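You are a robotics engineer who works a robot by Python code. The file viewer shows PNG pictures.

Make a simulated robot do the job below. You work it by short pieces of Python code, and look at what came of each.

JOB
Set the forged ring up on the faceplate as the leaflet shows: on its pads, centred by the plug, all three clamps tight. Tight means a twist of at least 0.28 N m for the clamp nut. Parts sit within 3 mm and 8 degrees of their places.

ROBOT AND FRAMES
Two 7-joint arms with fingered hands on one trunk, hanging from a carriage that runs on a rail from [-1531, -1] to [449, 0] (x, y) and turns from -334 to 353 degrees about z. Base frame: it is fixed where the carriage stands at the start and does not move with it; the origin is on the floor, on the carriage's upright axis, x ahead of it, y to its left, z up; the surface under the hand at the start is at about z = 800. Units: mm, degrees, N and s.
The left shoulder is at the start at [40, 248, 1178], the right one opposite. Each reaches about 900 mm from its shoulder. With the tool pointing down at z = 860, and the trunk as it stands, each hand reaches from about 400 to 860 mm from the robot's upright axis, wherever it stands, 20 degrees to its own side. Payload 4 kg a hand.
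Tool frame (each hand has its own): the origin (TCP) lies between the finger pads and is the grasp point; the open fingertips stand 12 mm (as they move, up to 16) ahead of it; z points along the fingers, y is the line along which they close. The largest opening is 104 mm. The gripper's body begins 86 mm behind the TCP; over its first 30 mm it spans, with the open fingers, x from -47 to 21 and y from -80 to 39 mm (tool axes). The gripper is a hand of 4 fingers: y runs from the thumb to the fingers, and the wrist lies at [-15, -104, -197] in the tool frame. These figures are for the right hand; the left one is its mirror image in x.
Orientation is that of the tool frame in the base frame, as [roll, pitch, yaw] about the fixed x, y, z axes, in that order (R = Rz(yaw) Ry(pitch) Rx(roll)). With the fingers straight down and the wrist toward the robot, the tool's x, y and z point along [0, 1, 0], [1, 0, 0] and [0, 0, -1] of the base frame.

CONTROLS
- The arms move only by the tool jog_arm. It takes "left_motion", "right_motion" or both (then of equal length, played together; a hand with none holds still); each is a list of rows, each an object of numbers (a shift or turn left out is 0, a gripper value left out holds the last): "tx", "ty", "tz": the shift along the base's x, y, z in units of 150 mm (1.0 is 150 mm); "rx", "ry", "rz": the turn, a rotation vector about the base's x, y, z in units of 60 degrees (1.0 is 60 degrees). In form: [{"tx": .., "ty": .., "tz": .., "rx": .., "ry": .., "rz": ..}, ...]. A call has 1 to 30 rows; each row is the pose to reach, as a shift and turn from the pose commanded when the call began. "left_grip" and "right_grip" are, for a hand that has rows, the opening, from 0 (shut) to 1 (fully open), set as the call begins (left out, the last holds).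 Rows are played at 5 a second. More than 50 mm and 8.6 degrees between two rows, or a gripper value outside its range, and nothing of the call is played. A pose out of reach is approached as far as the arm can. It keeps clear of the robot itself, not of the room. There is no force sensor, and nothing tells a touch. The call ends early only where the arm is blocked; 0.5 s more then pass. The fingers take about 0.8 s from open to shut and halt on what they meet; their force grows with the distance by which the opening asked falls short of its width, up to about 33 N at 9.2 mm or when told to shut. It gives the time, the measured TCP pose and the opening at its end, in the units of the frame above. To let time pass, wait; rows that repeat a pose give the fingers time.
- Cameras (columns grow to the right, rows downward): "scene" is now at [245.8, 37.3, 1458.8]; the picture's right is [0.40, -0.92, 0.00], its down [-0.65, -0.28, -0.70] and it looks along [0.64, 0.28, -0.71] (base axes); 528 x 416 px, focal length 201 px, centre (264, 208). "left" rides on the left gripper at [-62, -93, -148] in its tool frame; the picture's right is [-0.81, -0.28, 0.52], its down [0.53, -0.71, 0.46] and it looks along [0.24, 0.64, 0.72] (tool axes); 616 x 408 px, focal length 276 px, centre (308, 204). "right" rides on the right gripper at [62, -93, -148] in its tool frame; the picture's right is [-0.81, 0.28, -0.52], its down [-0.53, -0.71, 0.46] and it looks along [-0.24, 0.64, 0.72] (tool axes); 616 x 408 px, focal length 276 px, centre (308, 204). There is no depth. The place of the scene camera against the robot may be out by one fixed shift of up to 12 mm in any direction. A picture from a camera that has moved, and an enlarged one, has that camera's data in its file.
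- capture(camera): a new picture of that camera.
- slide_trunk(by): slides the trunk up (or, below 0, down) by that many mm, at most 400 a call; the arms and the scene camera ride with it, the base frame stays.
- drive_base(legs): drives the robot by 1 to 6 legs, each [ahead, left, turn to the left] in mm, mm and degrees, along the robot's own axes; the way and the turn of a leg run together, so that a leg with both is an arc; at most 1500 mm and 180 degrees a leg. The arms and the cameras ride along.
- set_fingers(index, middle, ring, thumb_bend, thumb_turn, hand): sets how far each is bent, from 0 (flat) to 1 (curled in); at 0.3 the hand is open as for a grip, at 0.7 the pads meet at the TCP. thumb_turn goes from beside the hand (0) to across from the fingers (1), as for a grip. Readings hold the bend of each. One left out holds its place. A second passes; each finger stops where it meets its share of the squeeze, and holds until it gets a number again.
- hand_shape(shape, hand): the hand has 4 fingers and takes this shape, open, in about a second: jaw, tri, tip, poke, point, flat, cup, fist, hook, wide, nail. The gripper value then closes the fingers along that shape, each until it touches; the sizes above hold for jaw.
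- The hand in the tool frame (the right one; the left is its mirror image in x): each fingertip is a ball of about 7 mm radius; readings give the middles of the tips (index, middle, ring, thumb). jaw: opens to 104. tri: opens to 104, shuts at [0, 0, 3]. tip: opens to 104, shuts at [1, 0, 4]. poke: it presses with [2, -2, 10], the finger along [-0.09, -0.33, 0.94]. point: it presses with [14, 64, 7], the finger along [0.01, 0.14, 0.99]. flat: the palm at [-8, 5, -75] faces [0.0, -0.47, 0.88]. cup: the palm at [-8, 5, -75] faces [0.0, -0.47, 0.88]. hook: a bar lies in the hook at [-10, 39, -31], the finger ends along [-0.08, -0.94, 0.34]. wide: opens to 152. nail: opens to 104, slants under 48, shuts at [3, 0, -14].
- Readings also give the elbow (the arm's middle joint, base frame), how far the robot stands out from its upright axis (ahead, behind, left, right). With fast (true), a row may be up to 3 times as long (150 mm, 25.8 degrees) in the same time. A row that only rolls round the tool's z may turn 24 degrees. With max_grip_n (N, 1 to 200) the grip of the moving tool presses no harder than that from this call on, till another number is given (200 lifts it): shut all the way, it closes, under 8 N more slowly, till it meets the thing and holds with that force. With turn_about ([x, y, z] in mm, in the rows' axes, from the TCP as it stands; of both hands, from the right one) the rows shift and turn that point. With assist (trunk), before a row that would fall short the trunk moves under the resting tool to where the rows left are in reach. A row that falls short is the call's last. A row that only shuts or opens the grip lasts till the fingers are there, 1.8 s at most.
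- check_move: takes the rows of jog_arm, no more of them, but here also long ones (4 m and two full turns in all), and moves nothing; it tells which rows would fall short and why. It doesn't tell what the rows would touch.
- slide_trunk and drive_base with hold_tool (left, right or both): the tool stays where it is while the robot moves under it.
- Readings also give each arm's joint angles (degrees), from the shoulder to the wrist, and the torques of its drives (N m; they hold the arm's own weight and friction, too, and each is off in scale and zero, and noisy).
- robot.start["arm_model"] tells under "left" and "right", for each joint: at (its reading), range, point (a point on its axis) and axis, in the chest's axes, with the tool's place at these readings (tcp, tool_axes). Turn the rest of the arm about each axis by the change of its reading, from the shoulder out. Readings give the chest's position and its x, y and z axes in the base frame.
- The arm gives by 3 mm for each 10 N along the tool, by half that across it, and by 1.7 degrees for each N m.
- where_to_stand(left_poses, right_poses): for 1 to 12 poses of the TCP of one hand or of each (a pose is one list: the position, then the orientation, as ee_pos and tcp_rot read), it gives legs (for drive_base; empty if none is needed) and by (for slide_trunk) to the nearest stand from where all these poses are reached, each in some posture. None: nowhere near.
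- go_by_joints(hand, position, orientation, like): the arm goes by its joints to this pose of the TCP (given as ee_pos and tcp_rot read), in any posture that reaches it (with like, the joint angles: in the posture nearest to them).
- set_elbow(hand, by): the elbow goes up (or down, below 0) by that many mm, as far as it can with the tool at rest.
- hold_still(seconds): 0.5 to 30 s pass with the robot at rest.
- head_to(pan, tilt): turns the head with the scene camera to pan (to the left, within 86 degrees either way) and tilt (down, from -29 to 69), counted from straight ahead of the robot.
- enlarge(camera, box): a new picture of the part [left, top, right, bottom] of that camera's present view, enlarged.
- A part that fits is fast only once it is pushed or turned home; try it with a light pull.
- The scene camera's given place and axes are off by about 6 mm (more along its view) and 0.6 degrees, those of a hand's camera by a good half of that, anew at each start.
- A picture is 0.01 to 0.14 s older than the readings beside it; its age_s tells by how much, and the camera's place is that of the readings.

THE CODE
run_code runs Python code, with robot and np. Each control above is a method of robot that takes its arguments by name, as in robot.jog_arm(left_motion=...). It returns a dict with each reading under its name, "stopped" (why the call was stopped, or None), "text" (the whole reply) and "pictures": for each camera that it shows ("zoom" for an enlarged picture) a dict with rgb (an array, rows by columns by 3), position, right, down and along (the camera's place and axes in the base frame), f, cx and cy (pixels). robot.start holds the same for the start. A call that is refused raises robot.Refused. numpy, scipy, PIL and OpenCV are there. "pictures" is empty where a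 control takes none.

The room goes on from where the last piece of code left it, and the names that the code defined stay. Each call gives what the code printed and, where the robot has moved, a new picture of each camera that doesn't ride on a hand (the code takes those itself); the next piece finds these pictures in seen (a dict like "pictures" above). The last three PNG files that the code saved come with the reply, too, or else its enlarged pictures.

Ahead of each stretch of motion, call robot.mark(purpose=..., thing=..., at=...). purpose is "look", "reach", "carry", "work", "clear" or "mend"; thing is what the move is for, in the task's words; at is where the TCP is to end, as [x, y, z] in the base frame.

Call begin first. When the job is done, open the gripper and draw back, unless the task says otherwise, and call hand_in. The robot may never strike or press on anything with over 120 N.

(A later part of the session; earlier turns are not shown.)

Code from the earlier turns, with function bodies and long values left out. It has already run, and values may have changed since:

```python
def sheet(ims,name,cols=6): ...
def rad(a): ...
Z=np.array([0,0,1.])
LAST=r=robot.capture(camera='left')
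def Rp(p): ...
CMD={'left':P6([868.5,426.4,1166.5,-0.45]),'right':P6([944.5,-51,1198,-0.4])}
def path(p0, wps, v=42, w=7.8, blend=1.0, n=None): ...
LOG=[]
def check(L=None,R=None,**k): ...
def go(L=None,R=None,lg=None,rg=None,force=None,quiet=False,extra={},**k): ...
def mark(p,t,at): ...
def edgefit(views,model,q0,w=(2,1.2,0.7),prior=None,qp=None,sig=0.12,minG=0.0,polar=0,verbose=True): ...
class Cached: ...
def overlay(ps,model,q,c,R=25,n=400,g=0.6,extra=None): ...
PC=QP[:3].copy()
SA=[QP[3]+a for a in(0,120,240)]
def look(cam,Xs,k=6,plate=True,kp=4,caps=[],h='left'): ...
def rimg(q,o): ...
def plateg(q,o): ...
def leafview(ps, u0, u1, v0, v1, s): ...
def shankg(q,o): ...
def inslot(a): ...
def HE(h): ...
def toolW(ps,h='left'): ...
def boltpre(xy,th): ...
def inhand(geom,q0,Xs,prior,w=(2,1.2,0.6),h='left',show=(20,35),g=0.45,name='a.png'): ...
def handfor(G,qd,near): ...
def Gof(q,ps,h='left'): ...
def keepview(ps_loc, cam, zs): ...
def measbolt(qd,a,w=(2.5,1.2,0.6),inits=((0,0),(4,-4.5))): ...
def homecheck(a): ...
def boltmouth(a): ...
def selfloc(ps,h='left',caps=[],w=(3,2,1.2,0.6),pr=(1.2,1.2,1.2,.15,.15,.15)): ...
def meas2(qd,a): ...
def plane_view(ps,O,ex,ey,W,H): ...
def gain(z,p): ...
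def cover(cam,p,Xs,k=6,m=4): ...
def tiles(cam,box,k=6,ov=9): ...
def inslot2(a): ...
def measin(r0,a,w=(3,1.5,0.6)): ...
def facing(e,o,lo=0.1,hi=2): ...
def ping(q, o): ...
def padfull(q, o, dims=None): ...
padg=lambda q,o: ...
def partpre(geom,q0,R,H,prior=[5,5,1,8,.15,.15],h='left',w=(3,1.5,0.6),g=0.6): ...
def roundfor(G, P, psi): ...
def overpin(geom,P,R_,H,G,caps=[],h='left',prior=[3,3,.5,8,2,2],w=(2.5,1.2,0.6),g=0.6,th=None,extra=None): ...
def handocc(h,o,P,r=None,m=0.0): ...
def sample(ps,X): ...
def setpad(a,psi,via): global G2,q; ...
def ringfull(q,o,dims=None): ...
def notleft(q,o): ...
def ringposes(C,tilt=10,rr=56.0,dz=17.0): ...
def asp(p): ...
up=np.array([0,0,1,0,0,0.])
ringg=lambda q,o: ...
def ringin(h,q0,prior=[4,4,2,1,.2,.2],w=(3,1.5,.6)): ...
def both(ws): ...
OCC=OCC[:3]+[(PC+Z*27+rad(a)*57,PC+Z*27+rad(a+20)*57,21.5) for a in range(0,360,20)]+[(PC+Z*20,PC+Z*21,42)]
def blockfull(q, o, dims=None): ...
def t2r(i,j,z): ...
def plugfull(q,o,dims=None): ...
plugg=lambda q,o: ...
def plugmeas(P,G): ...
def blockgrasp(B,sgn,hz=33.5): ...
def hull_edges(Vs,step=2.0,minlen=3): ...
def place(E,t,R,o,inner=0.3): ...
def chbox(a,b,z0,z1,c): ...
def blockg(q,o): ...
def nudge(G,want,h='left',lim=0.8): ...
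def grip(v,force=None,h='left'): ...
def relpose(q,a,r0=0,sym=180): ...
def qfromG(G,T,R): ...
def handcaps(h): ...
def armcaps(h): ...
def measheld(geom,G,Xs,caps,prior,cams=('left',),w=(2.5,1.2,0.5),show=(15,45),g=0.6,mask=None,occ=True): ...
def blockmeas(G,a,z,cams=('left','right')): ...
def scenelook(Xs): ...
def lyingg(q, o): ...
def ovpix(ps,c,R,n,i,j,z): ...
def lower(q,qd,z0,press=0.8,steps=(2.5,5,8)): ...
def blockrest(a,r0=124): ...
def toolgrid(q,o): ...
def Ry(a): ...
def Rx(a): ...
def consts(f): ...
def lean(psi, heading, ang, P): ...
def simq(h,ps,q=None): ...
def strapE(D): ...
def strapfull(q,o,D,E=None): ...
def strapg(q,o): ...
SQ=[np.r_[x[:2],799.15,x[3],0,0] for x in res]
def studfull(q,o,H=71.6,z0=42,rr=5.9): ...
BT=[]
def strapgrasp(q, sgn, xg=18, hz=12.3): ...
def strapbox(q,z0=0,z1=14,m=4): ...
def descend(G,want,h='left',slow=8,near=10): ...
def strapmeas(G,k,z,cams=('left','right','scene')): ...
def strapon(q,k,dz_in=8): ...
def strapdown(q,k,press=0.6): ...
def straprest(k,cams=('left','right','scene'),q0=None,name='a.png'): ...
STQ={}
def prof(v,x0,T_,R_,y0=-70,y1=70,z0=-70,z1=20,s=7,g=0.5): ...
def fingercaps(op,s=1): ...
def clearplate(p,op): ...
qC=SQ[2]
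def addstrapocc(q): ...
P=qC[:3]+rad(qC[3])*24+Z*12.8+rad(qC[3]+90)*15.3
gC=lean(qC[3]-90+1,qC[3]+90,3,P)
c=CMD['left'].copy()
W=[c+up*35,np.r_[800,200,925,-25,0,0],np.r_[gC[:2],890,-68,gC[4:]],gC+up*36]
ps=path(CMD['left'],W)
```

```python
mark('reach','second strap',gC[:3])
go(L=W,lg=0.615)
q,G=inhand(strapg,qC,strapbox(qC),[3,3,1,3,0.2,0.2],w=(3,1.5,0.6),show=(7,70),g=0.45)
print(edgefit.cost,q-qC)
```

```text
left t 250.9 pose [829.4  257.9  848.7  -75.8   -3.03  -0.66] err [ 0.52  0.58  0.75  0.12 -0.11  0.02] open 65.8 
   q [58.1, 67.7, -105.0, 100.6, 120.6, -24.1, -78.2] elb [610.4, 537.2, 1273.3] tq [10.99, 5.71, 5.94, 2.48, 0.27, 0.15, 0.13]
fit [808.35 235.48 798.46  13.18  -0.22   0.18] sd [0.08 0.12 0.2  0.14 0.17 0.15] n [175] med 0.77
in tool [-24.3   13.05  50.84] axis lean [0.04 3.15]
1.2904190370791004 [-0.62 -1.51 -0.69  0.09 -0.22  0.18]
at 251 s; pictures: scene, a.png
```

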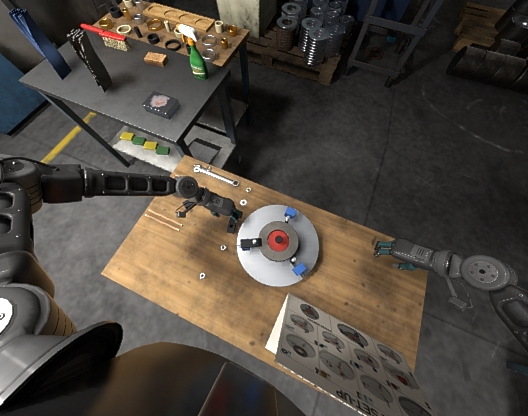

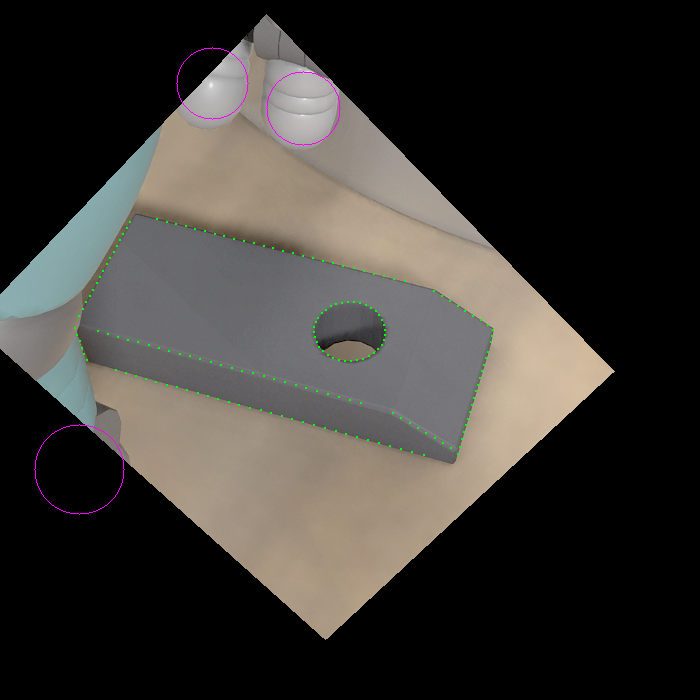

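```python
want=Rp(gC).T@(qC[:3]-gC[:3]); print(want,LAST['left_fingertips'])
t=descend(G,want+np.array([0,0,0.1]))
print(t-gC)
go(L=[t+up*18,(t,6)])
grip(0,25)
print(LAST['left_opening'])
t2=t+up*15
go(L=[(t2,6)])
q1=q+up*15; q1[:3]+=rad(qC[3]+90)*16
q,G=inhand(strapg,q1,strapbox(q1,-15,14,10),[4,4,4,4,4,4],w=(4,2.5,1.5,0.6),show=(7,60),g=0.45)
print(edgefit.cost)
```

```text
[-24.25  14.19  13.58] [[-9.0, 38.4, 4.5], [9.0, 39.2, 4.0], [25.1, -6.4, -55.0], [1.3, -40.1, 2.6]]
[ 0.11 -0.8  -1.16  0.    0.   -0.  ]
left t 252.3 pose [830.8  258.1  814.8  -75.7   -2.91  -0.74] err [ 1.81  1.58  4.01  0.22  0.02 -0.06] open 65.3 
   q [52.4, 63.8, -102.1, 94.8, 123.9, -23.1, -83.5] elb [617.7, 523.8, 1253.5] tq [8.97, 5.61, 3.46, 0.24, -0.16, 0.27, -0.14]
left t 254.0 pose [830.   255.3  811.5  -75.8   -3.1   -0.78] err [ 1.01 -1.22  0.71  0.12 -0.18 -0.11] open 28.2 
   q [51.8, 63.7, -101.7, 94.6, 124.4, -23.0, -84.3] elb [617.4, 524.7, 1252.3] tq [8.57, 7.44, 4.68, 1.11, 0.06, -0.1, 0.03]
[[-7.5, 20.3, 3.6], [8.5, 18.9, 3.2], [24.1, -7.4, -62.1], [-0.7, -19.1, 2.1]]
28.2
left t 255.3 pose [831.1  256.   826.4  -75.8   -3.13  -0.69] err [ 2.11 -0.52  0.61  0.12 -0.2  -0.01] open 26.4 
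   q [53.8, 65.3, -102.4, 97.0, 122.1, -23.5, -81.2] elb [615.8, 529.9, 1262.8] tq [11.82, 6.55, 7.21, 2.58, 0.45, -0.09, 0.16]
fit [805.13 244.52 811.41  14.51  -5.2    7.06] sd [0.15 0.28 0.41 0.35 0.37 0.64] n [118] med 1.07
in tool [-25.9    2.74  14.9 ] axis lean [7.95 0.03]
2.148852376568092
at 255 s; pictures: scene, a.png
```

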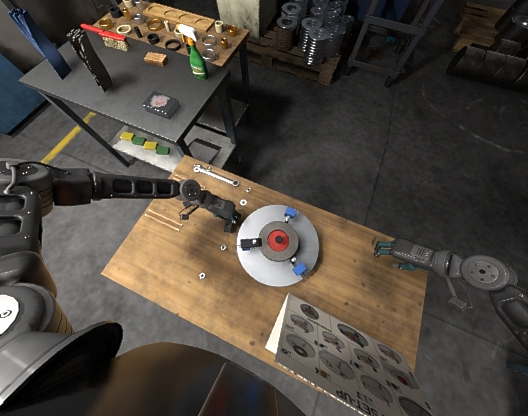

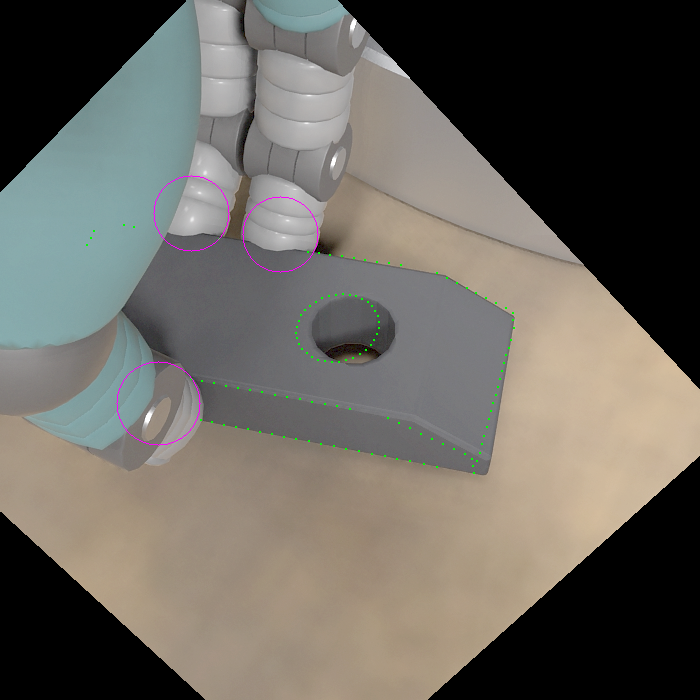

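```python
vl=look('left',strapbox(q,-15,14,10),5,plate=False)
sv=scenelook(strapbox(q,-15,14,10))
m=Cached(strapg)
best=[]
for dx in (-4,-2,0):
  for dz in (-6,-3,0):
    qq=q.copy(); qq[:3]+=rad(q[3])*dx+Z*dz
    x=edgefit([vl],m,qq,w=(3,1.5,0.8,0.4),prior=[6,6,6,6,10,10],verbose=False)
    best.append((edgefit.cost,x))
best.sort(key=lambda a:a[0])
for b in best[:4]: print(b)
x=best[0][1]
sheet([overlay(v,m,x,x[:3]+Z*7+rad(x[3])*10,60,650,0.45) for v in (vl,sv)],'a.png')
```

```text
plate scene [819.95  36.29 833.66   0.25  -0.01   0.08] cost 0.14 sd [0.18 0.13 0.45 0.08 0.14 0.13] n 163
(0.7253296418196226, array([804.6 , 244.17, 811.18,  19.33,  -2.79,  -0.98]))
(0.7432864300684269, array([804.61, 244.16, 811.16,  19.33,  -2.8 ,  -0.99]))
(0.745122264025081, array([804.6 , 244.18, 811.19,  19.32,  -2.77,  -0.94]))
(0.7465006574500083, array([804.6 , 244.18, 811.19,  19.32,  -2.77,  -0.94]))
at 255 s; pictures: a.png
```

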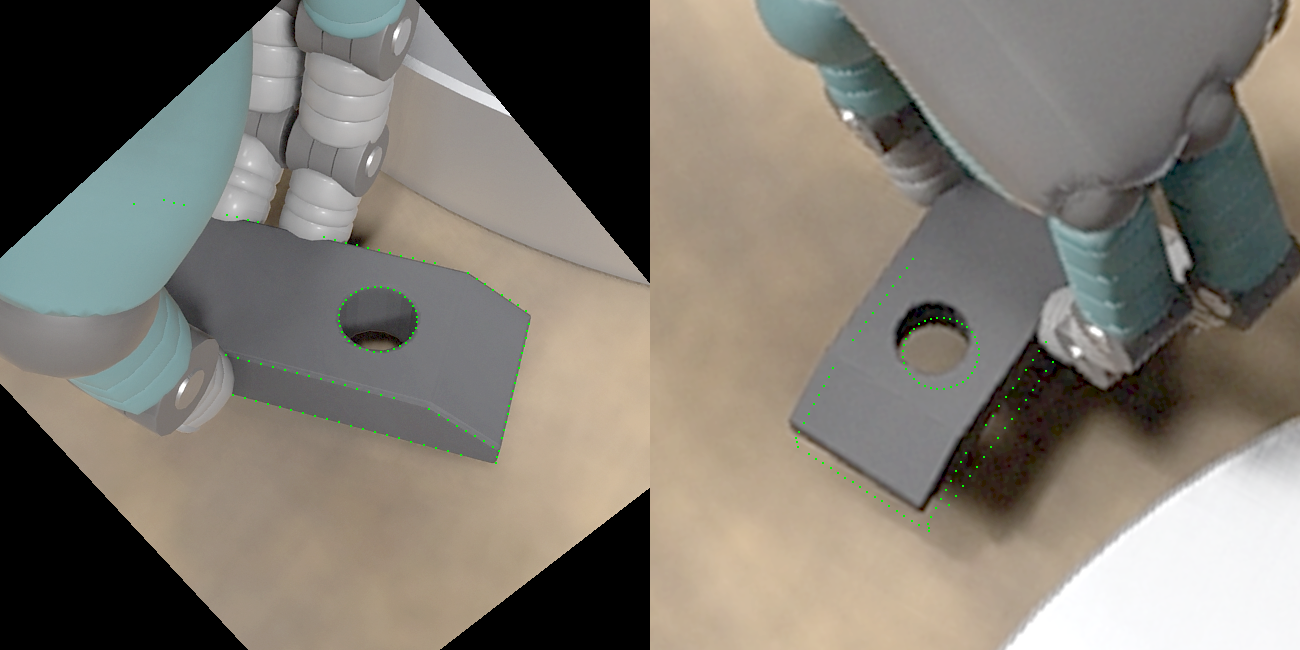

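```python
print(LAST['left_fingertips'],LAST['left_bend'],LAST['left_opening'])
for e in LOG[-16:]:
    try:
        r=e if isinstance(e,dict) else e[-1]
        print(r['time_s'],r['left_opening'],r['left_fingertips'],r['left_bend'])
    except Exception as ex: print(ex)
```

```text
[[-7.5, 20.3, 3.6], [9.2, 19.5, 2.4], [25.1, -3.5, -65.9], [-0.7, -19.1, 2.1]] [0.6, 0.62, 1.0, 0.58, 1.0] 26.4
229.5 56.8 [[-7.8, 36.1, 4.1], [8.8, 36.3, 3.8], [24.9, -7.4, -55.3], [-0.1, -36.6, 3.2]] [0.47, 0.48, 0.95, 0.49, 1.0]
231.0 31.7 [[-8.8, 21.0, 3.9], [8.8, 20.9, 3.5], [24.3, -6.4, -56.5], [0.7, -27.1, 2.6]] [0.59, 0.59, 0.96, 0.55, 1.0]
232.5 29.3 [[-7.9, 21.7, 3.8], [8.8, 20.9, 3.5], [24.2, -4.5, -65.7], [0.7, -26.3, 2.5]] [0.6, 0.6, 1.0, 0.57, 1.0]
233.8 52.5 [[-7.6, 33.2, 4.6], [9.5, 33.8, 4.4], [25.1, -6.5, -55.8], [0.7, -34.0, 3.6]] [0.5, 0.49, 0.95, 0.5, 1.0]
236.3 47.3 [[-7.9, 31.5, 4.0], [8.4, 30.2, 3.9], [24.4, -6.7, -55.3], [1.2, -32.5, 2.3]] [0.52, 0.52, 0.95, 0.5, 1.0]
237.8 47.4 [[-7.9, 31.5, 4.0], [8.4, 30.2, 3.9], [24.4, -6.7, -55.3], [1.2, -32.5, 2.3]] [0.52, 0.52, 0.95, 0.5, 1.0]
238.7 27.4 [[-8.9, 20.5, 4.8], [9.3, 18.9, 3.7], [24.4, -6.7, -55.3], [-0.1, -24.2, 3.5]] [0.6, 0.6, 0.95, 0.58, 1.0]
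240.1 19.8 [[-7.5, 17.2, 4.6], [10.0, 16.2, 3.8], [24.8, -6.4, -64.8], [0.0, -22.0, 3.4]] [0.62, 0.62, 1.0, 0.59, 1.0]
242.5 19.5 [[-7.5, 17.2, 4.6], [10.0, 16.2, 3.8], [25.3, -5.3, -64.5], [0.6, -21.4, 3.1]] [0.62, 0.62, 1.0, 0.58, 1.0]
244.0 19.5 [[-7.5, 17.2, 4.6], [10.0, 16.2, 3.8], [25.3, -5.3, -64.5], [0.6, -21.4, 3.1]] [0.62, 0.62, 1.0, 0.58, 1.0]
245.6 19.5 [[-7.5, 17.2, 4.6], [10.0, 16.2, 3.8], [25.3, -5.3, -64.5], [0.6, -21.4, 3.1]] [0.62, 0.62, 1.0, 0.58, 1.0]
246.9 42.2 [[-9.0, 29.1, 4.3], [9.0, 29.2, 4.3], [25.5, -6.8, -55.8], [1.1, -30.7, 2.9]] [0.53, 0.53, 0.95, 0.54, 1.0]
250.9 65.8 [[-9.0, 38.4, 4.5], [9.0, 39.2, 4.0], [25.1, -6.4, -55.0], [1.3, -40.1, 2.6]] [0.46, 0.46, 0.95, 0.44, 1.0]
252.3 65.3 [[-9.0, 38.4, 4.5], [9.0, 39.2, 4.0], [25.1, -6.4, -55.0], [0.3, -39.3, 2.4]] [0.46, 0.46, 0.95, 0.44, 0.99]
254.0 28.2 [[-7.5, 20.3, 3.6], [8.5, 18.9, 3.2], [24.1, -7.4, -62.1], [-0.7, -19.1, 2.1]] [0.59, 0.61, 1.0, 0.59, 1.0]
255.3 26.4 [[-7.5, 20.3, 3.6], [9.2, 19.5, 2.4], [25.1, -3.5, -65.9], [-0.7, -19.1, 2.1]] [0.6, 0.62, 1.0, 0.58, 1.0]
at 255 s; pictures: none, as the robot has not moved
```

```python
q=x; G=Gof(q,vl)
k=0
qd=np.r_[BT[k][:2],BT[k][2]+6,SA[k],0,0]
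h=handfor(G,qd,-90); print(h)
c=CMD['left'].copy()
W=[c+up*30+np.r_[1,2,0,0,0,0],np.r_[880,190,925,-84,h[4:]],h+up*6,h]
mark('carry','second strap',(h-up*38)[:3])
check(L=W)
go(L=W)
q,G=strapmeas(G,k,qd[2])
```

```text
in tool [-26.5    2.93  15.14] axis lean [-0.4  0.4] tool-CMD [ 0.38 -2.1   0.27  0.22 -0.35 -0.01]
[934.7   37.47 928.3  -94.82  -0.36   0.43]
{'left': 10} every row is in reach
left fingertips at the last pose, as now bent (base frame): [[925.0, 17.0, 924.0], [942.0, 18.0, 925.0], [961.0, 40.0, 994.0], [935.0, 57.0, 926.0]]
left t 257.9 pose [935.    36.1  927.3  -95.    -0.45   0.64] err [ 0.3  -1.37 -1.   -0.18 -0.08  0.21] open 26.3 
   q [73.2, 32.0, -103.8, 84.0, 112.4, -41.2, -59.7] elb [762.0, 393.6, 1270.2] tq [18.51, 0.19, 9.11, 1.35, 0.7, 0.26, 0.03]
plate left [818.99  35.16 836.28   0.18   0.12  -0.05] cost 0.44 sd [0.14 0.15 0.25 0.07 0.09 0.09] n 43
plate right [818.65  36.97 835.42   0.19   0.09  -0.11] cost 0.21 sd [0.05 0.13 0.12 0.04 0.04 0.04] n 332
plate scene [820.05  36.08 833.37   0.22  -0.02   0.07] cost 0.18 sd [0.18 0.14 0.45 0.09 0.14 0.13] n 145
fit [908.25  37.52 912.06   0.95   0.66  -0.51] sd [0.04 0.06 0.04 0.13 0.21 0.14] n [123, 139, 95] med 0.39
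cost 0.54
in tool [-26.58   2.03  13.95] axis lean [-1.05  1.4 ] tool-CMD [ 0.36 -0.   -2.58 -0.   -0.29  0.22]
r 88.39 side 0.65 z 76.84 dth 0.8 lean_r -0.5 lean_t -0.7
hole - bolt [0.31 0.84 4.7 ]
at 258 s; pictures: scene, a.png
```

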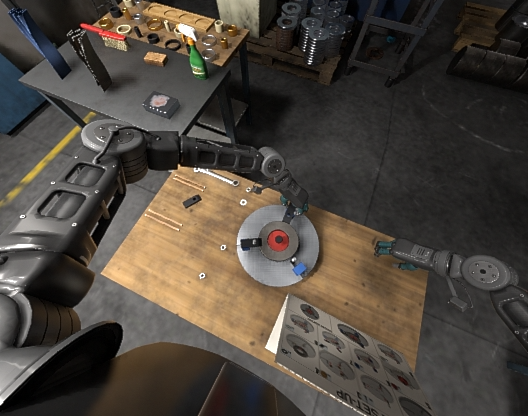

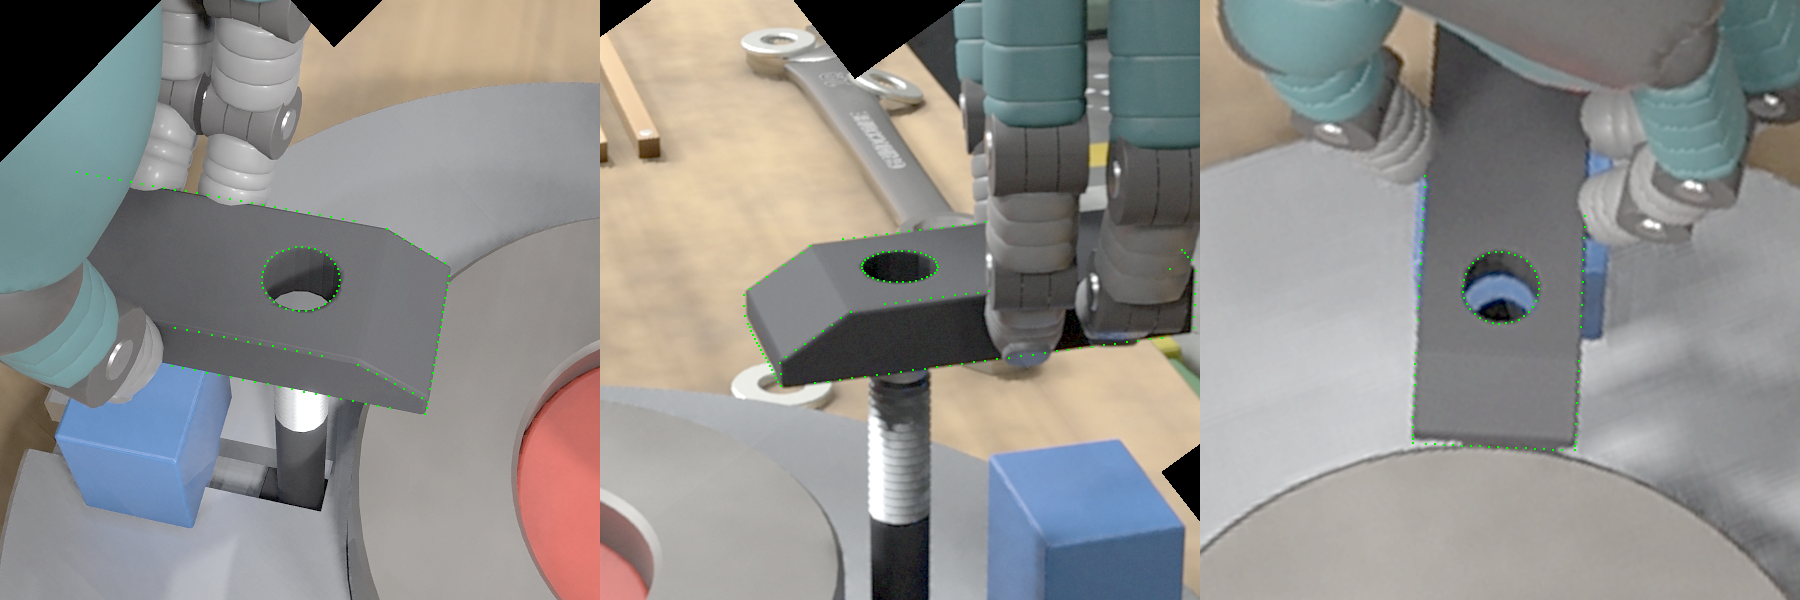

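```python
strapon(q,k)
q,G=strapmeas(G,k,BT[k][2]-8,cams=('left','right'))
if q[2]<BT[k][2]-5.5 and abs(q[4])<2.5 and abs(q[5])<2.5:
    strapdown(q,k,1.0)
    q,G=strapmeas(G,k,PC[2]+40)
```

```text
left t 259.2 pose [933.2   36.5  913.   -95.49  -1.13   0.81] err [-1.33  0.04 -2.36  0.09 -0.12 -0.14] open 26.3 
   q [71.1, 31.5, -102.8, 82.2, 113.2, -41.3, -62.4] elb [758.0, 388.6, 1262.1] tq [18.93, -0.37, 8.96, 1.61, 0.56, 0.39, 0.02]
plate left [818.08  34.03 836.37   0.27  -0.01  -0.  ] cost 0.3 sd [0.11 0.11 0.17 0.06 0.07 0.07] n 62
plate right [818.65  37.01 835.47   0.19   0.09  -0.12] cost 0.19 sd [0.05 0.13 0.12 0.04 0.04 0.04] n 328
fit [907.33  37.05 900.45   0.41  -0.17  -0.38] sd [0.04 0.06 0.04 0.14 0.21 0.14] n [122, 132] med 0.62
cost 0.67
in tool [-26.56   2.05  13.97] axis lean [-1.19  1.23] tool-CMD [-0.34  0.44 -1.36  0.2  -0.28 -0.04]
r 87.47 side 0.18 z 65.22 dth 0.2 lean_r -0.4 lean_t 0.2
hole - bolt [-0.61  0.37 -6.91]
left t 260.6 pose [934.6   36.1  889.   -95.49  -1.13   0.81] err [-0.46 -0.03  0.04  0.24 -0.25 -0.41] open 27.2 
   q [67.9, 29.8, -101.9, 78.3, 113.3, -40.9, -65.3] elb [755.8, 383.7, 1243.2] tq [18.26, -0.28, 8.84, 1.61, 0.63, 0.24, 0.03]
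plate left [819.54  34.27 835.41   0.29  -0.01  -0.04] cost 0.2 sd [0.11 0.11 0.13 0.08 0.05 0.06] n 68
plate right [818.69  37.06 835.48   0.19   0.09  -0.11] cost 0.18 sd [0.05 0.13 0.12 0.04 0.04 0.04] n 330
plate scene [819.98  36.17 833.41   0.23  -0.02   0.05] cost 0.18 sd [0.18 0.14 0.46 0.09 0.14 0.13] n 141
fit [907.57  35.55 875.44   2.75  -0.07   0.25] sd [0.06 0.07 0.05 0.16 0.24 0.16] n [78, 83, 45] med 0.42
cost 0.54
in tool [-27.19   3.21  13.43] axis lean [-0.6   1.23] tool-CMD [ 0.1   0.34 -0.57  0.34 -0.36 -0.26]
r 87.71 side -1.32 z 40.21 dth 2.5 lean_r 0.2 lean_t 0.1
hole - bolt [ -0.36  -1.13 -31.92]
at 261 s; pictures: scene, a.png
```

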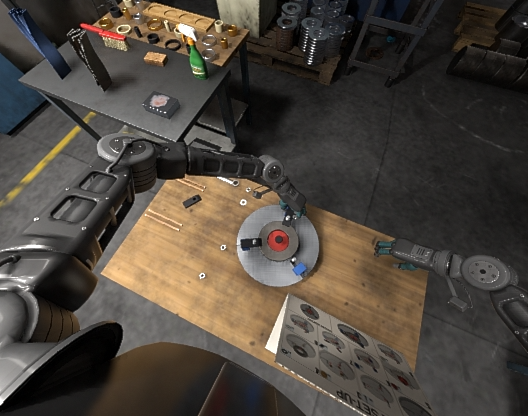

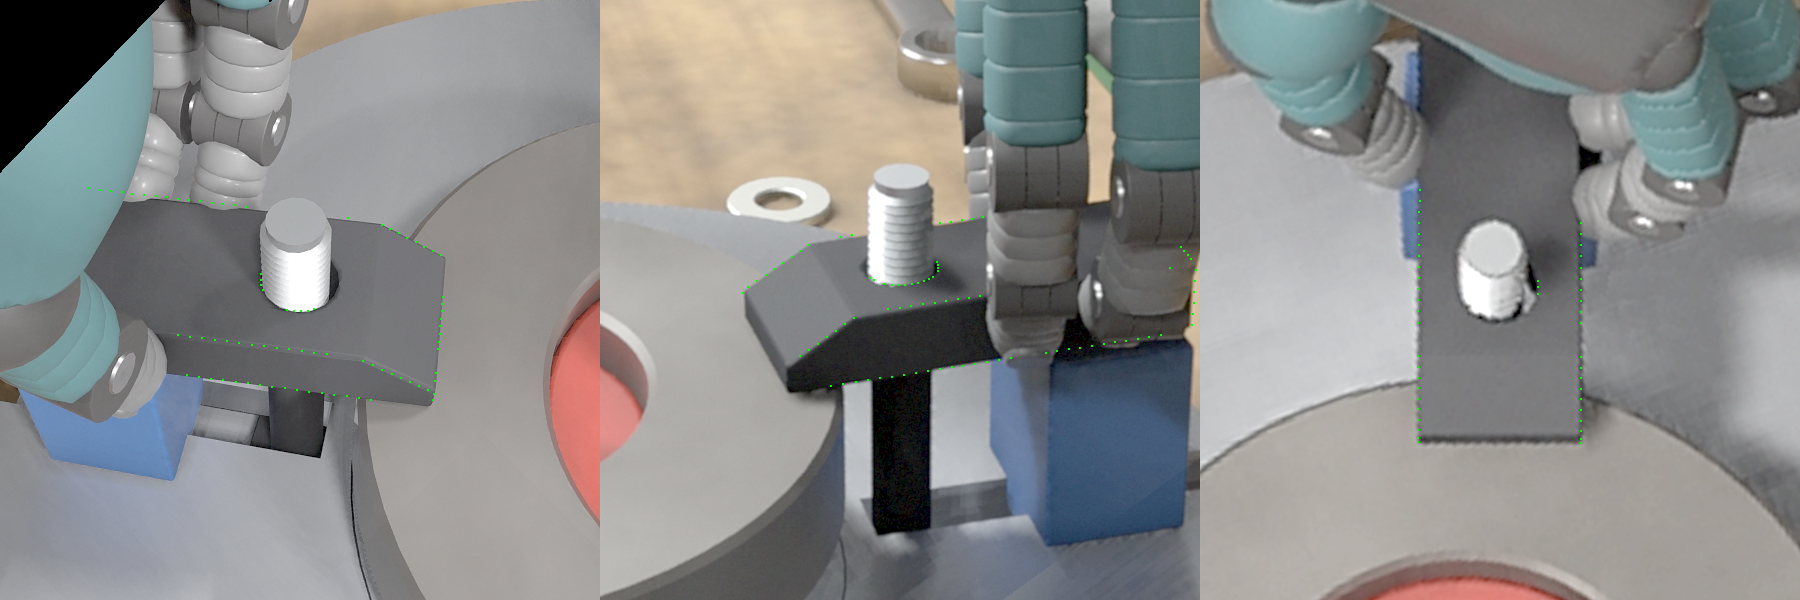

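```python
mark('clear','second strap',(CMD['left']+up*40)[:3])
grip(0.44,200)
STQ[0],vs=straprest(0)
addstrapocc(STQ[0])
gA=strapgrasp(SQ[0],1); gA[3]-=360; gA[:3]+=rad(gA[3])*2.3
c=CMD['left'].copy()
W=[c+up*36,np.r_[900,200,925,-103,0,0],gA+up*65,gA+up*38]
check(L=W)
ps=path(CMD['left'],W)
print(np.c_[ps,simq('left',ps)].round(0))
```

```text
left t 261.8 pose [935.    36.   889.1  -95.49  -1.12   0.91] err [-0.06 -0.13  0.14  0.24 -0.24 -0.31] open 46.3 
   q [67.9, 29.8, -101.9, 78.2, 113.3, -41.0, -65.3] elb [755.7, 379.7, 1241.2] tq [17.95, 0.31, 7.51, 1.43, 0.46, 0.18, 0.07]
[[-8.9, 29.6, 4.8], [8.5, 30.1, 4.0], [24.7, -7.7, -55.8], [0.0, -31.1, 3.0]]
plate left [819.53  34.24 835.51   0.27   0.01  -0.04] cost 0.21 sd [0.13 0.13 0.16 0.08 0.05 0.07] n 64
plate right [818.65  37.01 835.54   0.2    0.11  -0.11] cost 0.25 sd [0.05 0.13 0.12 0.04 0.04 0.04] n 330
plate scene [819.87  36.22 833.45   0.22  -0.01   0.07] cost 0.19 sd [0.18 0.14 0.46 0.09 0.14 0.13] n 140
fit [908.15  36.16 875.38   2.57  -0.04   0.44] sd [0.04 0.05 0.05 0.13 0.19 0.18] n [138, 120, 95] med 0.53
r 88.29 side -0.71 z 40.15 dth 2.4 lean_r 0.4 lean_t 0.0
cost 0.6315361264708479
{'left': 14} every row is in reach
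left fingertips at the last pose, as now bent (base frame): [[812.0, 426.0, 845.0], [827.0, 417.0, 845.0], [860.0, 440.0, 905.0], [852.0, 473.0, 846.0]]
[[ 935.   36.  899.  -96.   -1.    1.   69.   29. -102.   79.  113.  -42.  -65.    0.  757.  382. 1249.]
 [ 932.   49.  917.  -96.   -1.    1.   71.   32. -102.   82.  113.  -43.  -64.    0.  753.  397. 1260.]
 [ 925.   81.  925.  -98.   -1.    1.   71.   37. -101.   86.  114.  -45.  -67.    0.  741.  422. 1267.]
 [ 917.  121.  925.  -99.   -0.    1.   71.   43. -101.   88.  115.  -47.  -72.    0.  723.  447. 1271.]
 [ 908.  161.  925. -101.   -0.    0.   70.   48. -101.   90.  116.  -50.  -77.    0.  705.  470. 1276.]
 [ 899.  200.  923. -103.   -0.    0.   70.   53. -100.   91.  118.  -52.  -84.    0.  687.  488. 1279.]
 [ 890.  240.  917. -106.    0.    0.   69.   56. -100.   90.  119.  -56.  -91.    0.  670.  502. 1282.]
 [ 879.  278.  910. -109.    0.    0.   67.   59.  -99.   88.  121.  -59.  -98.    0.  656.  512. 1283.]
 [ 869.  317.  902. -112.    0.    0.   66.   62.  -99.   86.  122.  -63. -106.    0.  644.  520. 1284.]
 [ 859.  356.  894. -115.    0.    0.   65.   64.  -99.   83.  123.  -66. -113.    0.  634.  526. 1285.]
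 [ 849.  395.  887. -118.    0.    0.   64.   65. -100.   79.  124.  -70. -121.    0.  626.  530. 1285.]
 [ 840.  429.  875. -121.    0.    0.   63.   65. -100.   74.  124.  -72. -128.    0.  623.  531. 1282.]
 [ 836.  446.  859. -122.    0.    0.   61.   64. -100.   70.  125.  -73. -132.    0.  626.  527. 1275.]
 [ 835.  447.  849. -122.    0.    0.   60.   63. -100.   68.  125.  -73. -134.    0.  630.  524. 1269.]]
at 262 s; pictures: scene, a.png
```

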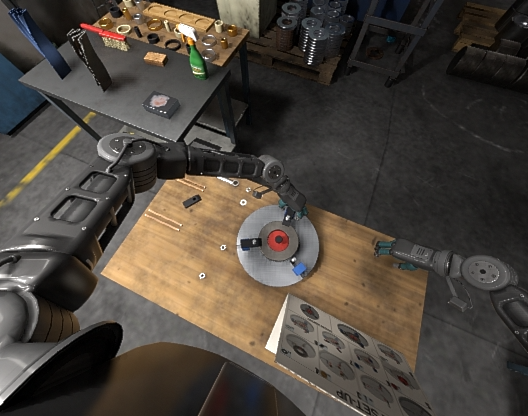

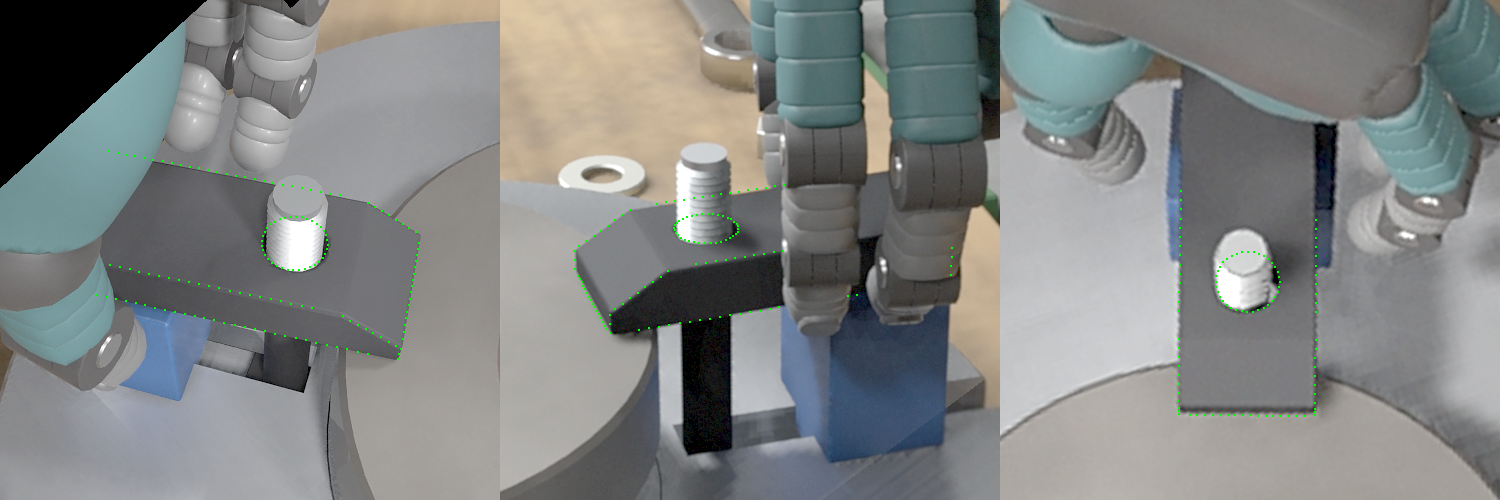

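```python
W=[c+up*44,np.r_[915,200,925,-103,0,0],gA+up*65,gA+up*38]
mark('reach','third strap',gA[:3])
go(L=W,lg=0.46)
q,G=inhand(strapg,SQ[0],strapbox(SQ[0]),[3,3,1,3,0.2,0.2],w=(4,2.5,1.5,0.6),show=(7,70),g=0.45)
print(edgefit.cost,q-SQ[0])
```

```text
left t 265.1 pose [ 835.4   449.6   850.7  -122.2    -0.31    0.08] err [ 0.18  2.7   1.25 -0.01 -0.31  0.08] open 47.3 
   q [59.2, 63.8, -99.5, 67.8, 125.7, -72.8, -134.1] elb [630.8, 523.6, 1267.1] tq [12.6, 5.78, 5.45, -0.05, 0.37, -0.5, 0.11]
fit [851.   437.54 799.   147.58   0.04   0.04] sd [0.07 0.18 0.3  0.13 0.18 0.17] n [121] med 0.34
in tool [20.68 -0.65 50.67] axis lean [0.16 0.45]
0.8157423022149222 [-0.68 -1.72 -0.15 -0.23  0.04  0.04]
at 265 s; pictures: scene, a.png
```

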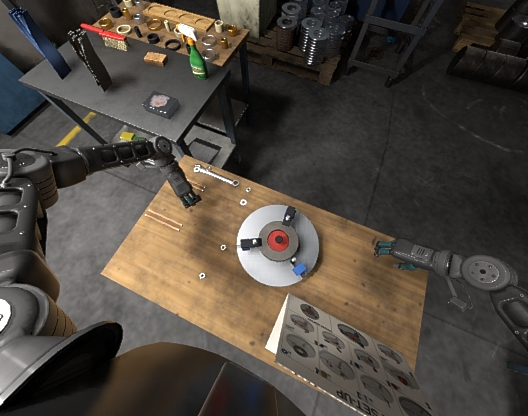

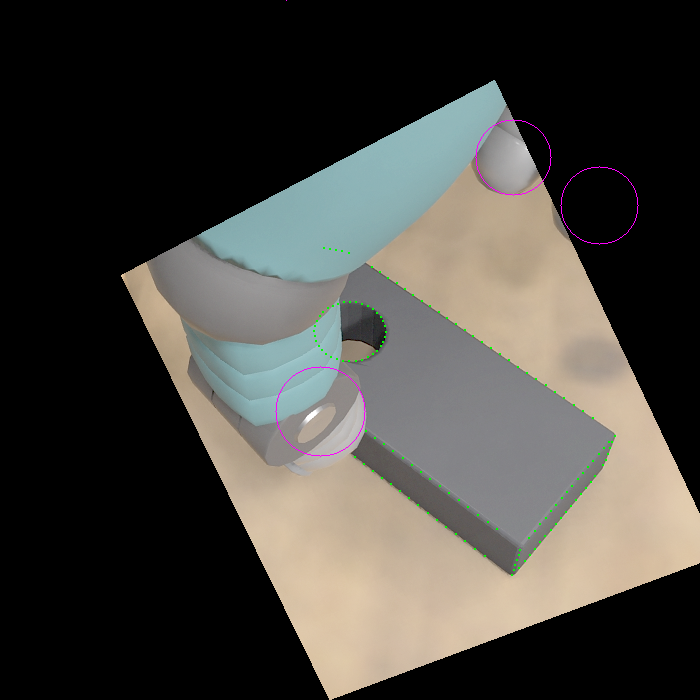

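```python
t=descend(G,[18.5,-1.8,12.4])
go(L=[t+up*10,(t,6)])
grip(0,25)
go(L=[(t+up*15,6)])
q1=q+up*15
q,G=inhand(strapg,q1,strapbox(q1,-15,14),[3,3,4,4,3,3],w=(3,1.5,0.8,0.5),show=(7,70),g=0.45)
print(edgefit.cost,LAST['left_fingertips'])
```

```text
left t 266.3 pose [ 836.2   446.1   811.1  -122.2    -0.31    0.08] err [-0.25  1.34 -0.08 -0.01 -0.31  0.08] open 47.5 
   q [54.8, 58.5, -98.5, 60.0, 126.9, -71.5, -137.7] elb [643.6, 507.9, 1244.0] tq [11.75, 6.77, 5.15, -1.18, 0.25, -0.25, 0.02]
left t 267.0 pose [ 838.9   446.8   811.8  -122.1    -0.14   -0.03] err [ 2.45  2.04  0.62  0.09 -0.14 -0.03] open 35.9 
   q [54.9, 58.5, -98.5, 60.2, 126.8, -71.4, -137.6] elb [643.6, 507.9, 1244.0] tq [12.19, 6.99, 4.06, 0.28, 0.29, -0.48, 0.1]
[[-9.8, 21.9, 4.5], [8.8, 23.9, 4.3], [24.7, -7.7, -55.8], [0.1, -27.8, 3.4]]
left t 268.7 pose [ 836.1   444.    827.1  -122.1    -0.05   -0.08] err [-0.35 -0.76  0.92  0.09 -0.05 -0.08] open 20.9 
   q [58.3, 60.8, -101.5, 64.1, 127.4, -70.9, -136.0] elb [642.0, 517.4, 1258.1] tq [14.23, 6.84, 6.46, -0.37, 0.65, -0.85, 0.0]
fit [850.31 434.65 811.59 147.26  -0.44   2.85] sd [0.16 0.35 0.53 0.23 0.36 0.39] n [85] med 0.35
in tool [17.01 -1.74 14.42] axis lean [ 2.16 -1.68]
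0.8957851576320549 [[-9.6, 17.2, 3.7], [8.4, 16.8, 4.1], [25.9, -6.3, -63.2], [-0.7, -21.7, 2.3]]
at 269 s; pictures: scene, a.png
```

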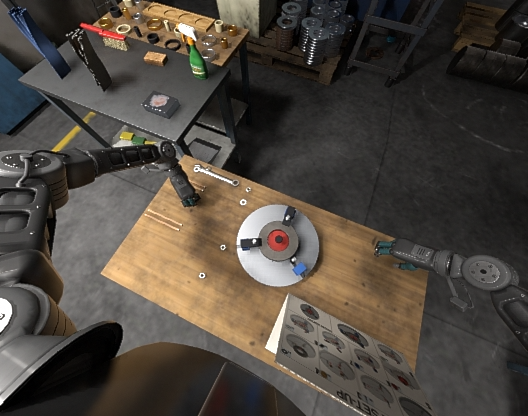

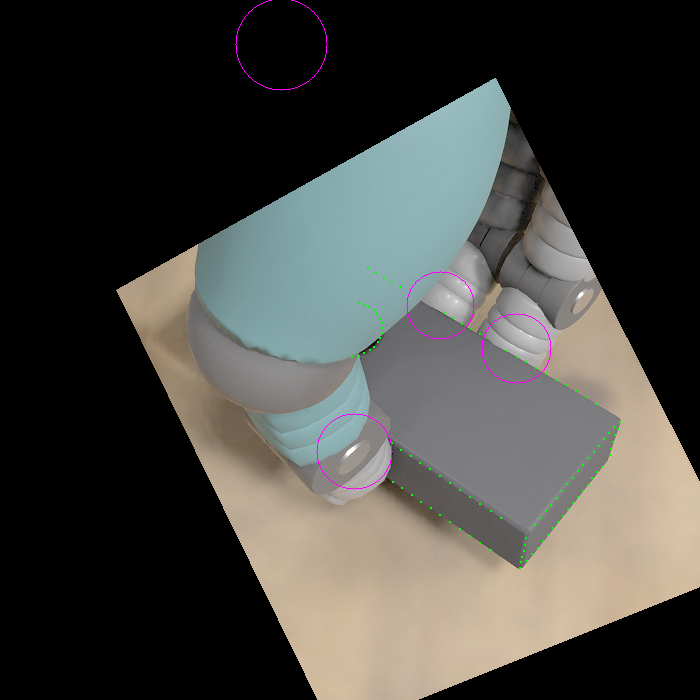

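```python
k=2
qd=np.r_[BT[k][:2],BT[k][2]+6,SA[k],0,0]
h=handfor(G,qd,-30); print(h)
c=CMD['left'].copy()
W=[c+up*25,np.r_[825,230,938,-90,0,0],np.r_[785,10,938,-42,h[4:]],h+up*5,h]
check(L=W)
ps=path(CMD['left'],W)
print(np.c_[ps,simq('left',ps)].round(0))
```

```text
[769.08 -55.54 926.86 -29.12   2.71   0.41]
{'left': 17} every row is in reach
left fingertips at the last pose, as now bent (base frame): [[780.0, -71.0, 922.0], [788.0, -56.0, 923.0], [777.0, -34.0, 992.0], [750.0, -44.0, 924.0]]
[[ 836.  443.  835. -122.    0.    0.   59.   61. -102.   65.  127.  -71. -135.    0.  637.  517. 1263.]
 [ 836.  427.  854. -120.    0.    0.   61.   64. -101.   72.  126.  -70. -129.    0.  627.  527. 1274.]
 [ 834.  395.  871. -115.    0.    0.   63.   67. -101.   81.  125.  -65. -120.    0.  617.  535. 1285.]
 [ 832.  359.  886. -109.    0.    0.   64.   69. -101.   89.  124.  -60. -110.    0.  610.  540. 1292.]
 [ 830.  322.  901. -104.    0.    0.   65.   70. -102.   96.  122.  -54. -100.    0.  606.  543. 1298.]
 [ 828.  286.  915.  -98.    0.    0.   67.   70. -102.  102.  118.  -48.  -88.    0.  605.  544. 1302.]
 [ 826.  250.  929.  -93.    0.    0.   69.   70. -103.  108.  112.  -43.  -75.    0.  608.  543. 1305.]
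 [ 822.  215.  937.  -86.    0.    0.   70.   69. -105.  114.  103.  -37.  -59.    0.  615.  540. 1305.]
 [ 816.  181.  938.  -79.    1.    0.   70.   67. -106.  118.   88.  -32.  -37.    0.  625.  535. 1300.]
 [ 810.  147.  938.  -72.    1.    0.   66.   64. -103.  122.   68.  -32.  -12.    0.  634.  526. 1285.]
 [ 804.  114.  938.  -65.    1.    0.   60.   60.  -98.  125.   50.  -37.   11.    0.  643.  513. 1262.]
 [ 798.   81.  938.  -57.    2.    0.   54.   54.  -94.  126.   36.  -45.   28.    0.  654.  494. 1235.]
 [ 792.   47.  938.  -50.    2.    0.   50.   48.  -91.  127.   27.  -54.   40.    0.  666.  468. 1206.]
 [ 785.   13.  937.  -43.    3.    0.   47.   40.  -90.  126.   20.  -64.   50.    0.  677.  434. 1178.]
 [ 777.  -23.  935.  -36.    3.    0.   44.   32.  -89.  123.   13.  -73.   59.    0.  684.  393. 1151.]
 [ 771.  -48.  930.  -31.    3.    0.   42.   26.  -90.  120.   10.  -79.   64.    0.  685.  361. 1133.]
 [ 769.  -56.  927.  -29.    3.    0.   41.   24.  -90.  119.    8.  -80.   65.    0.  685.  352. 1128.]]
at 269 s; pictures: scene
```

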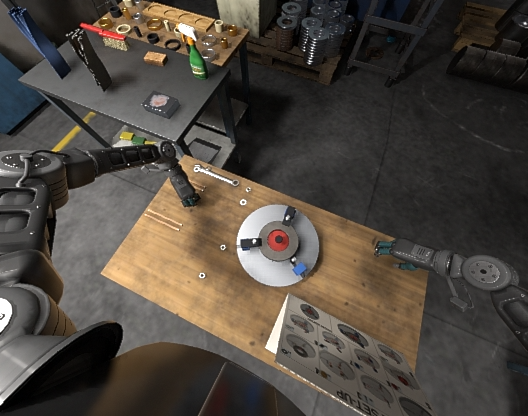

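```python
mark('carry','third strap',(h-up*38)[:3])
go(L=W)
q,G=strapmeas(G,k,qd[2])
```

```text
left t 272.6 pose [768.6  -54.7  927.   -28.97   2.61   0.38] err [-0.48  0.84  0.14  0.15 -0.1  -0.03] open 20.9 
   q [44.7, 24.4, -93.1, 119.4, 9.7, -80.0, 68.9] elb [700.4, 354.3, 1139.4] tq [11.61, -1.95, 6.85, 6.1, -0.69, 0.33, 0.1]
plate left [818.93  36.31 835.26   0.27  -0.03  -0.01] cost 0.17 sd [0.11 0.08 0.17 0.05 0.07 0.09] n 104
plate right [818.55  37.08 835.48   0.2    0.12  -0.09] cost 0.2 sd [0.05 0.14 0.12 0.04 0.04 0.04] n 322
plate scene [819.27  36.26 834.48   0.2    0.01   0.01] cost 0.1 sd [0.44 0.19 0.77 0.15 0.15 0.15] n 86
fit [ 774.45  -37.99  913.91 -118.21    0.96    0.89] sd [0.09 0.06 0.08 0.13 0.15 0.23] n [92, 120, 0] med 0.59
cost 0.7
in tool [17.12 -3.19 13.37] axis lean [ 1.67 -0.21] tool-CMD [-0.    0.43 -0.29  0.37 -0.19 -0.15]
r 87.27 side -2.35 z 78.69 dth 1.6 lean_r 0.4 lean_t 1.2
hole - bolt [-1.28  1.18  6.77]
at 273 s; pictures: scene, a.png
```

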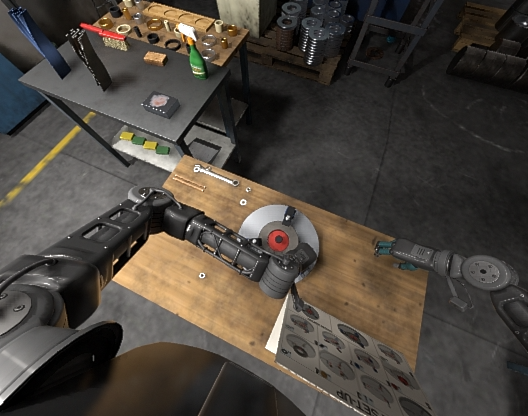

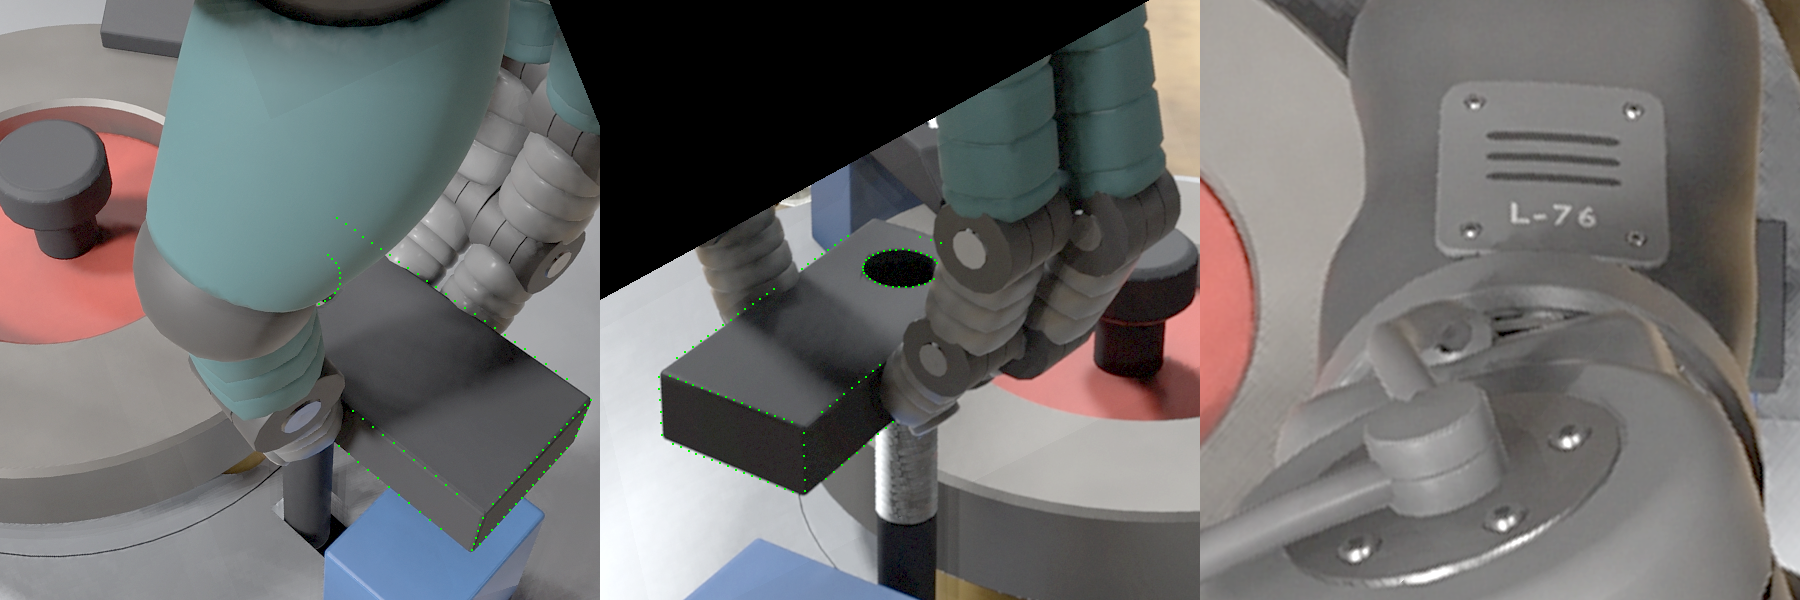

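```python
strapon(q,k)
q,G=strapmeas(G,k,BT[k][2]-8,cams=('left','right'))
if q[2]<BT[k][2]-5.5 and abs(q[4])<2.5 and abs(q[5])<2.5:
    strapdown(q,k,1.0)
    q,G=strapmeas(G,k,PC[2]+40,cams=('left','right'))
```

```text
left t 274.0 pose [771.1  -55.9  912.5  329.4    1.7   -0.66] err [ 1.42  0.43  0.2   0.1  -0.04 -0.14] open 20.9 
   q [44.3, 25.0, -95.0, 117.4, 7.2, -75.6, 69.2] elb [695.6, 354.2, 1143.0] tq [11.52, -2.7, 6.67, 5.84, -0.76, 0.38, 0.01]
plate left [820.    34.96 836.46   0.2   -0.07  -0.01] cost 0.16 sd [0.12 0.09 0.16 0.05 0.07 0.08] n 96
plate right [818.78  37.05 835.51   0.2    0.11  -0.1 ] cost 0.2 sd [0.05 0.13 0.12 0.04 0.04 0.04] n 322
fit [ 777.46  -39.15  898.41 -121.39    0.18    0.62] sd [0.09 0.06 0.08 0.13 0.16 0.23] n [93, 109] med 0.62
cost 0.59
in tool [17.56 -2.78 13.59] axis lean [1.92 0.51] tool-CMD [ 1.12  0.26 -0.86  0.33 -0.16 -0.27]
r 86.78 side 0.84 z 63.18 dth -1.6 lean_r -0.2 lean_t 0.6
hole - bolt [ 1.73  0.02 -8.74]
Traceback (most recent call last):
  File "code166", line 5, in <module>
    strapdown(q,k,1.0)
    ~~~~~~~~~^^^^^^^^^
  File "code149", line 9, in strapdown
    go(L=np.array(rows))
    ~~^^^^^^^^^^^^^^^^^^
  File "code17", line 57, in go
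    r=robot.jog_arm(**a,**extra)
Refused: row 1 steps farther than a row can; nothing moved
at 274 s; pictures: scene, a.png
```

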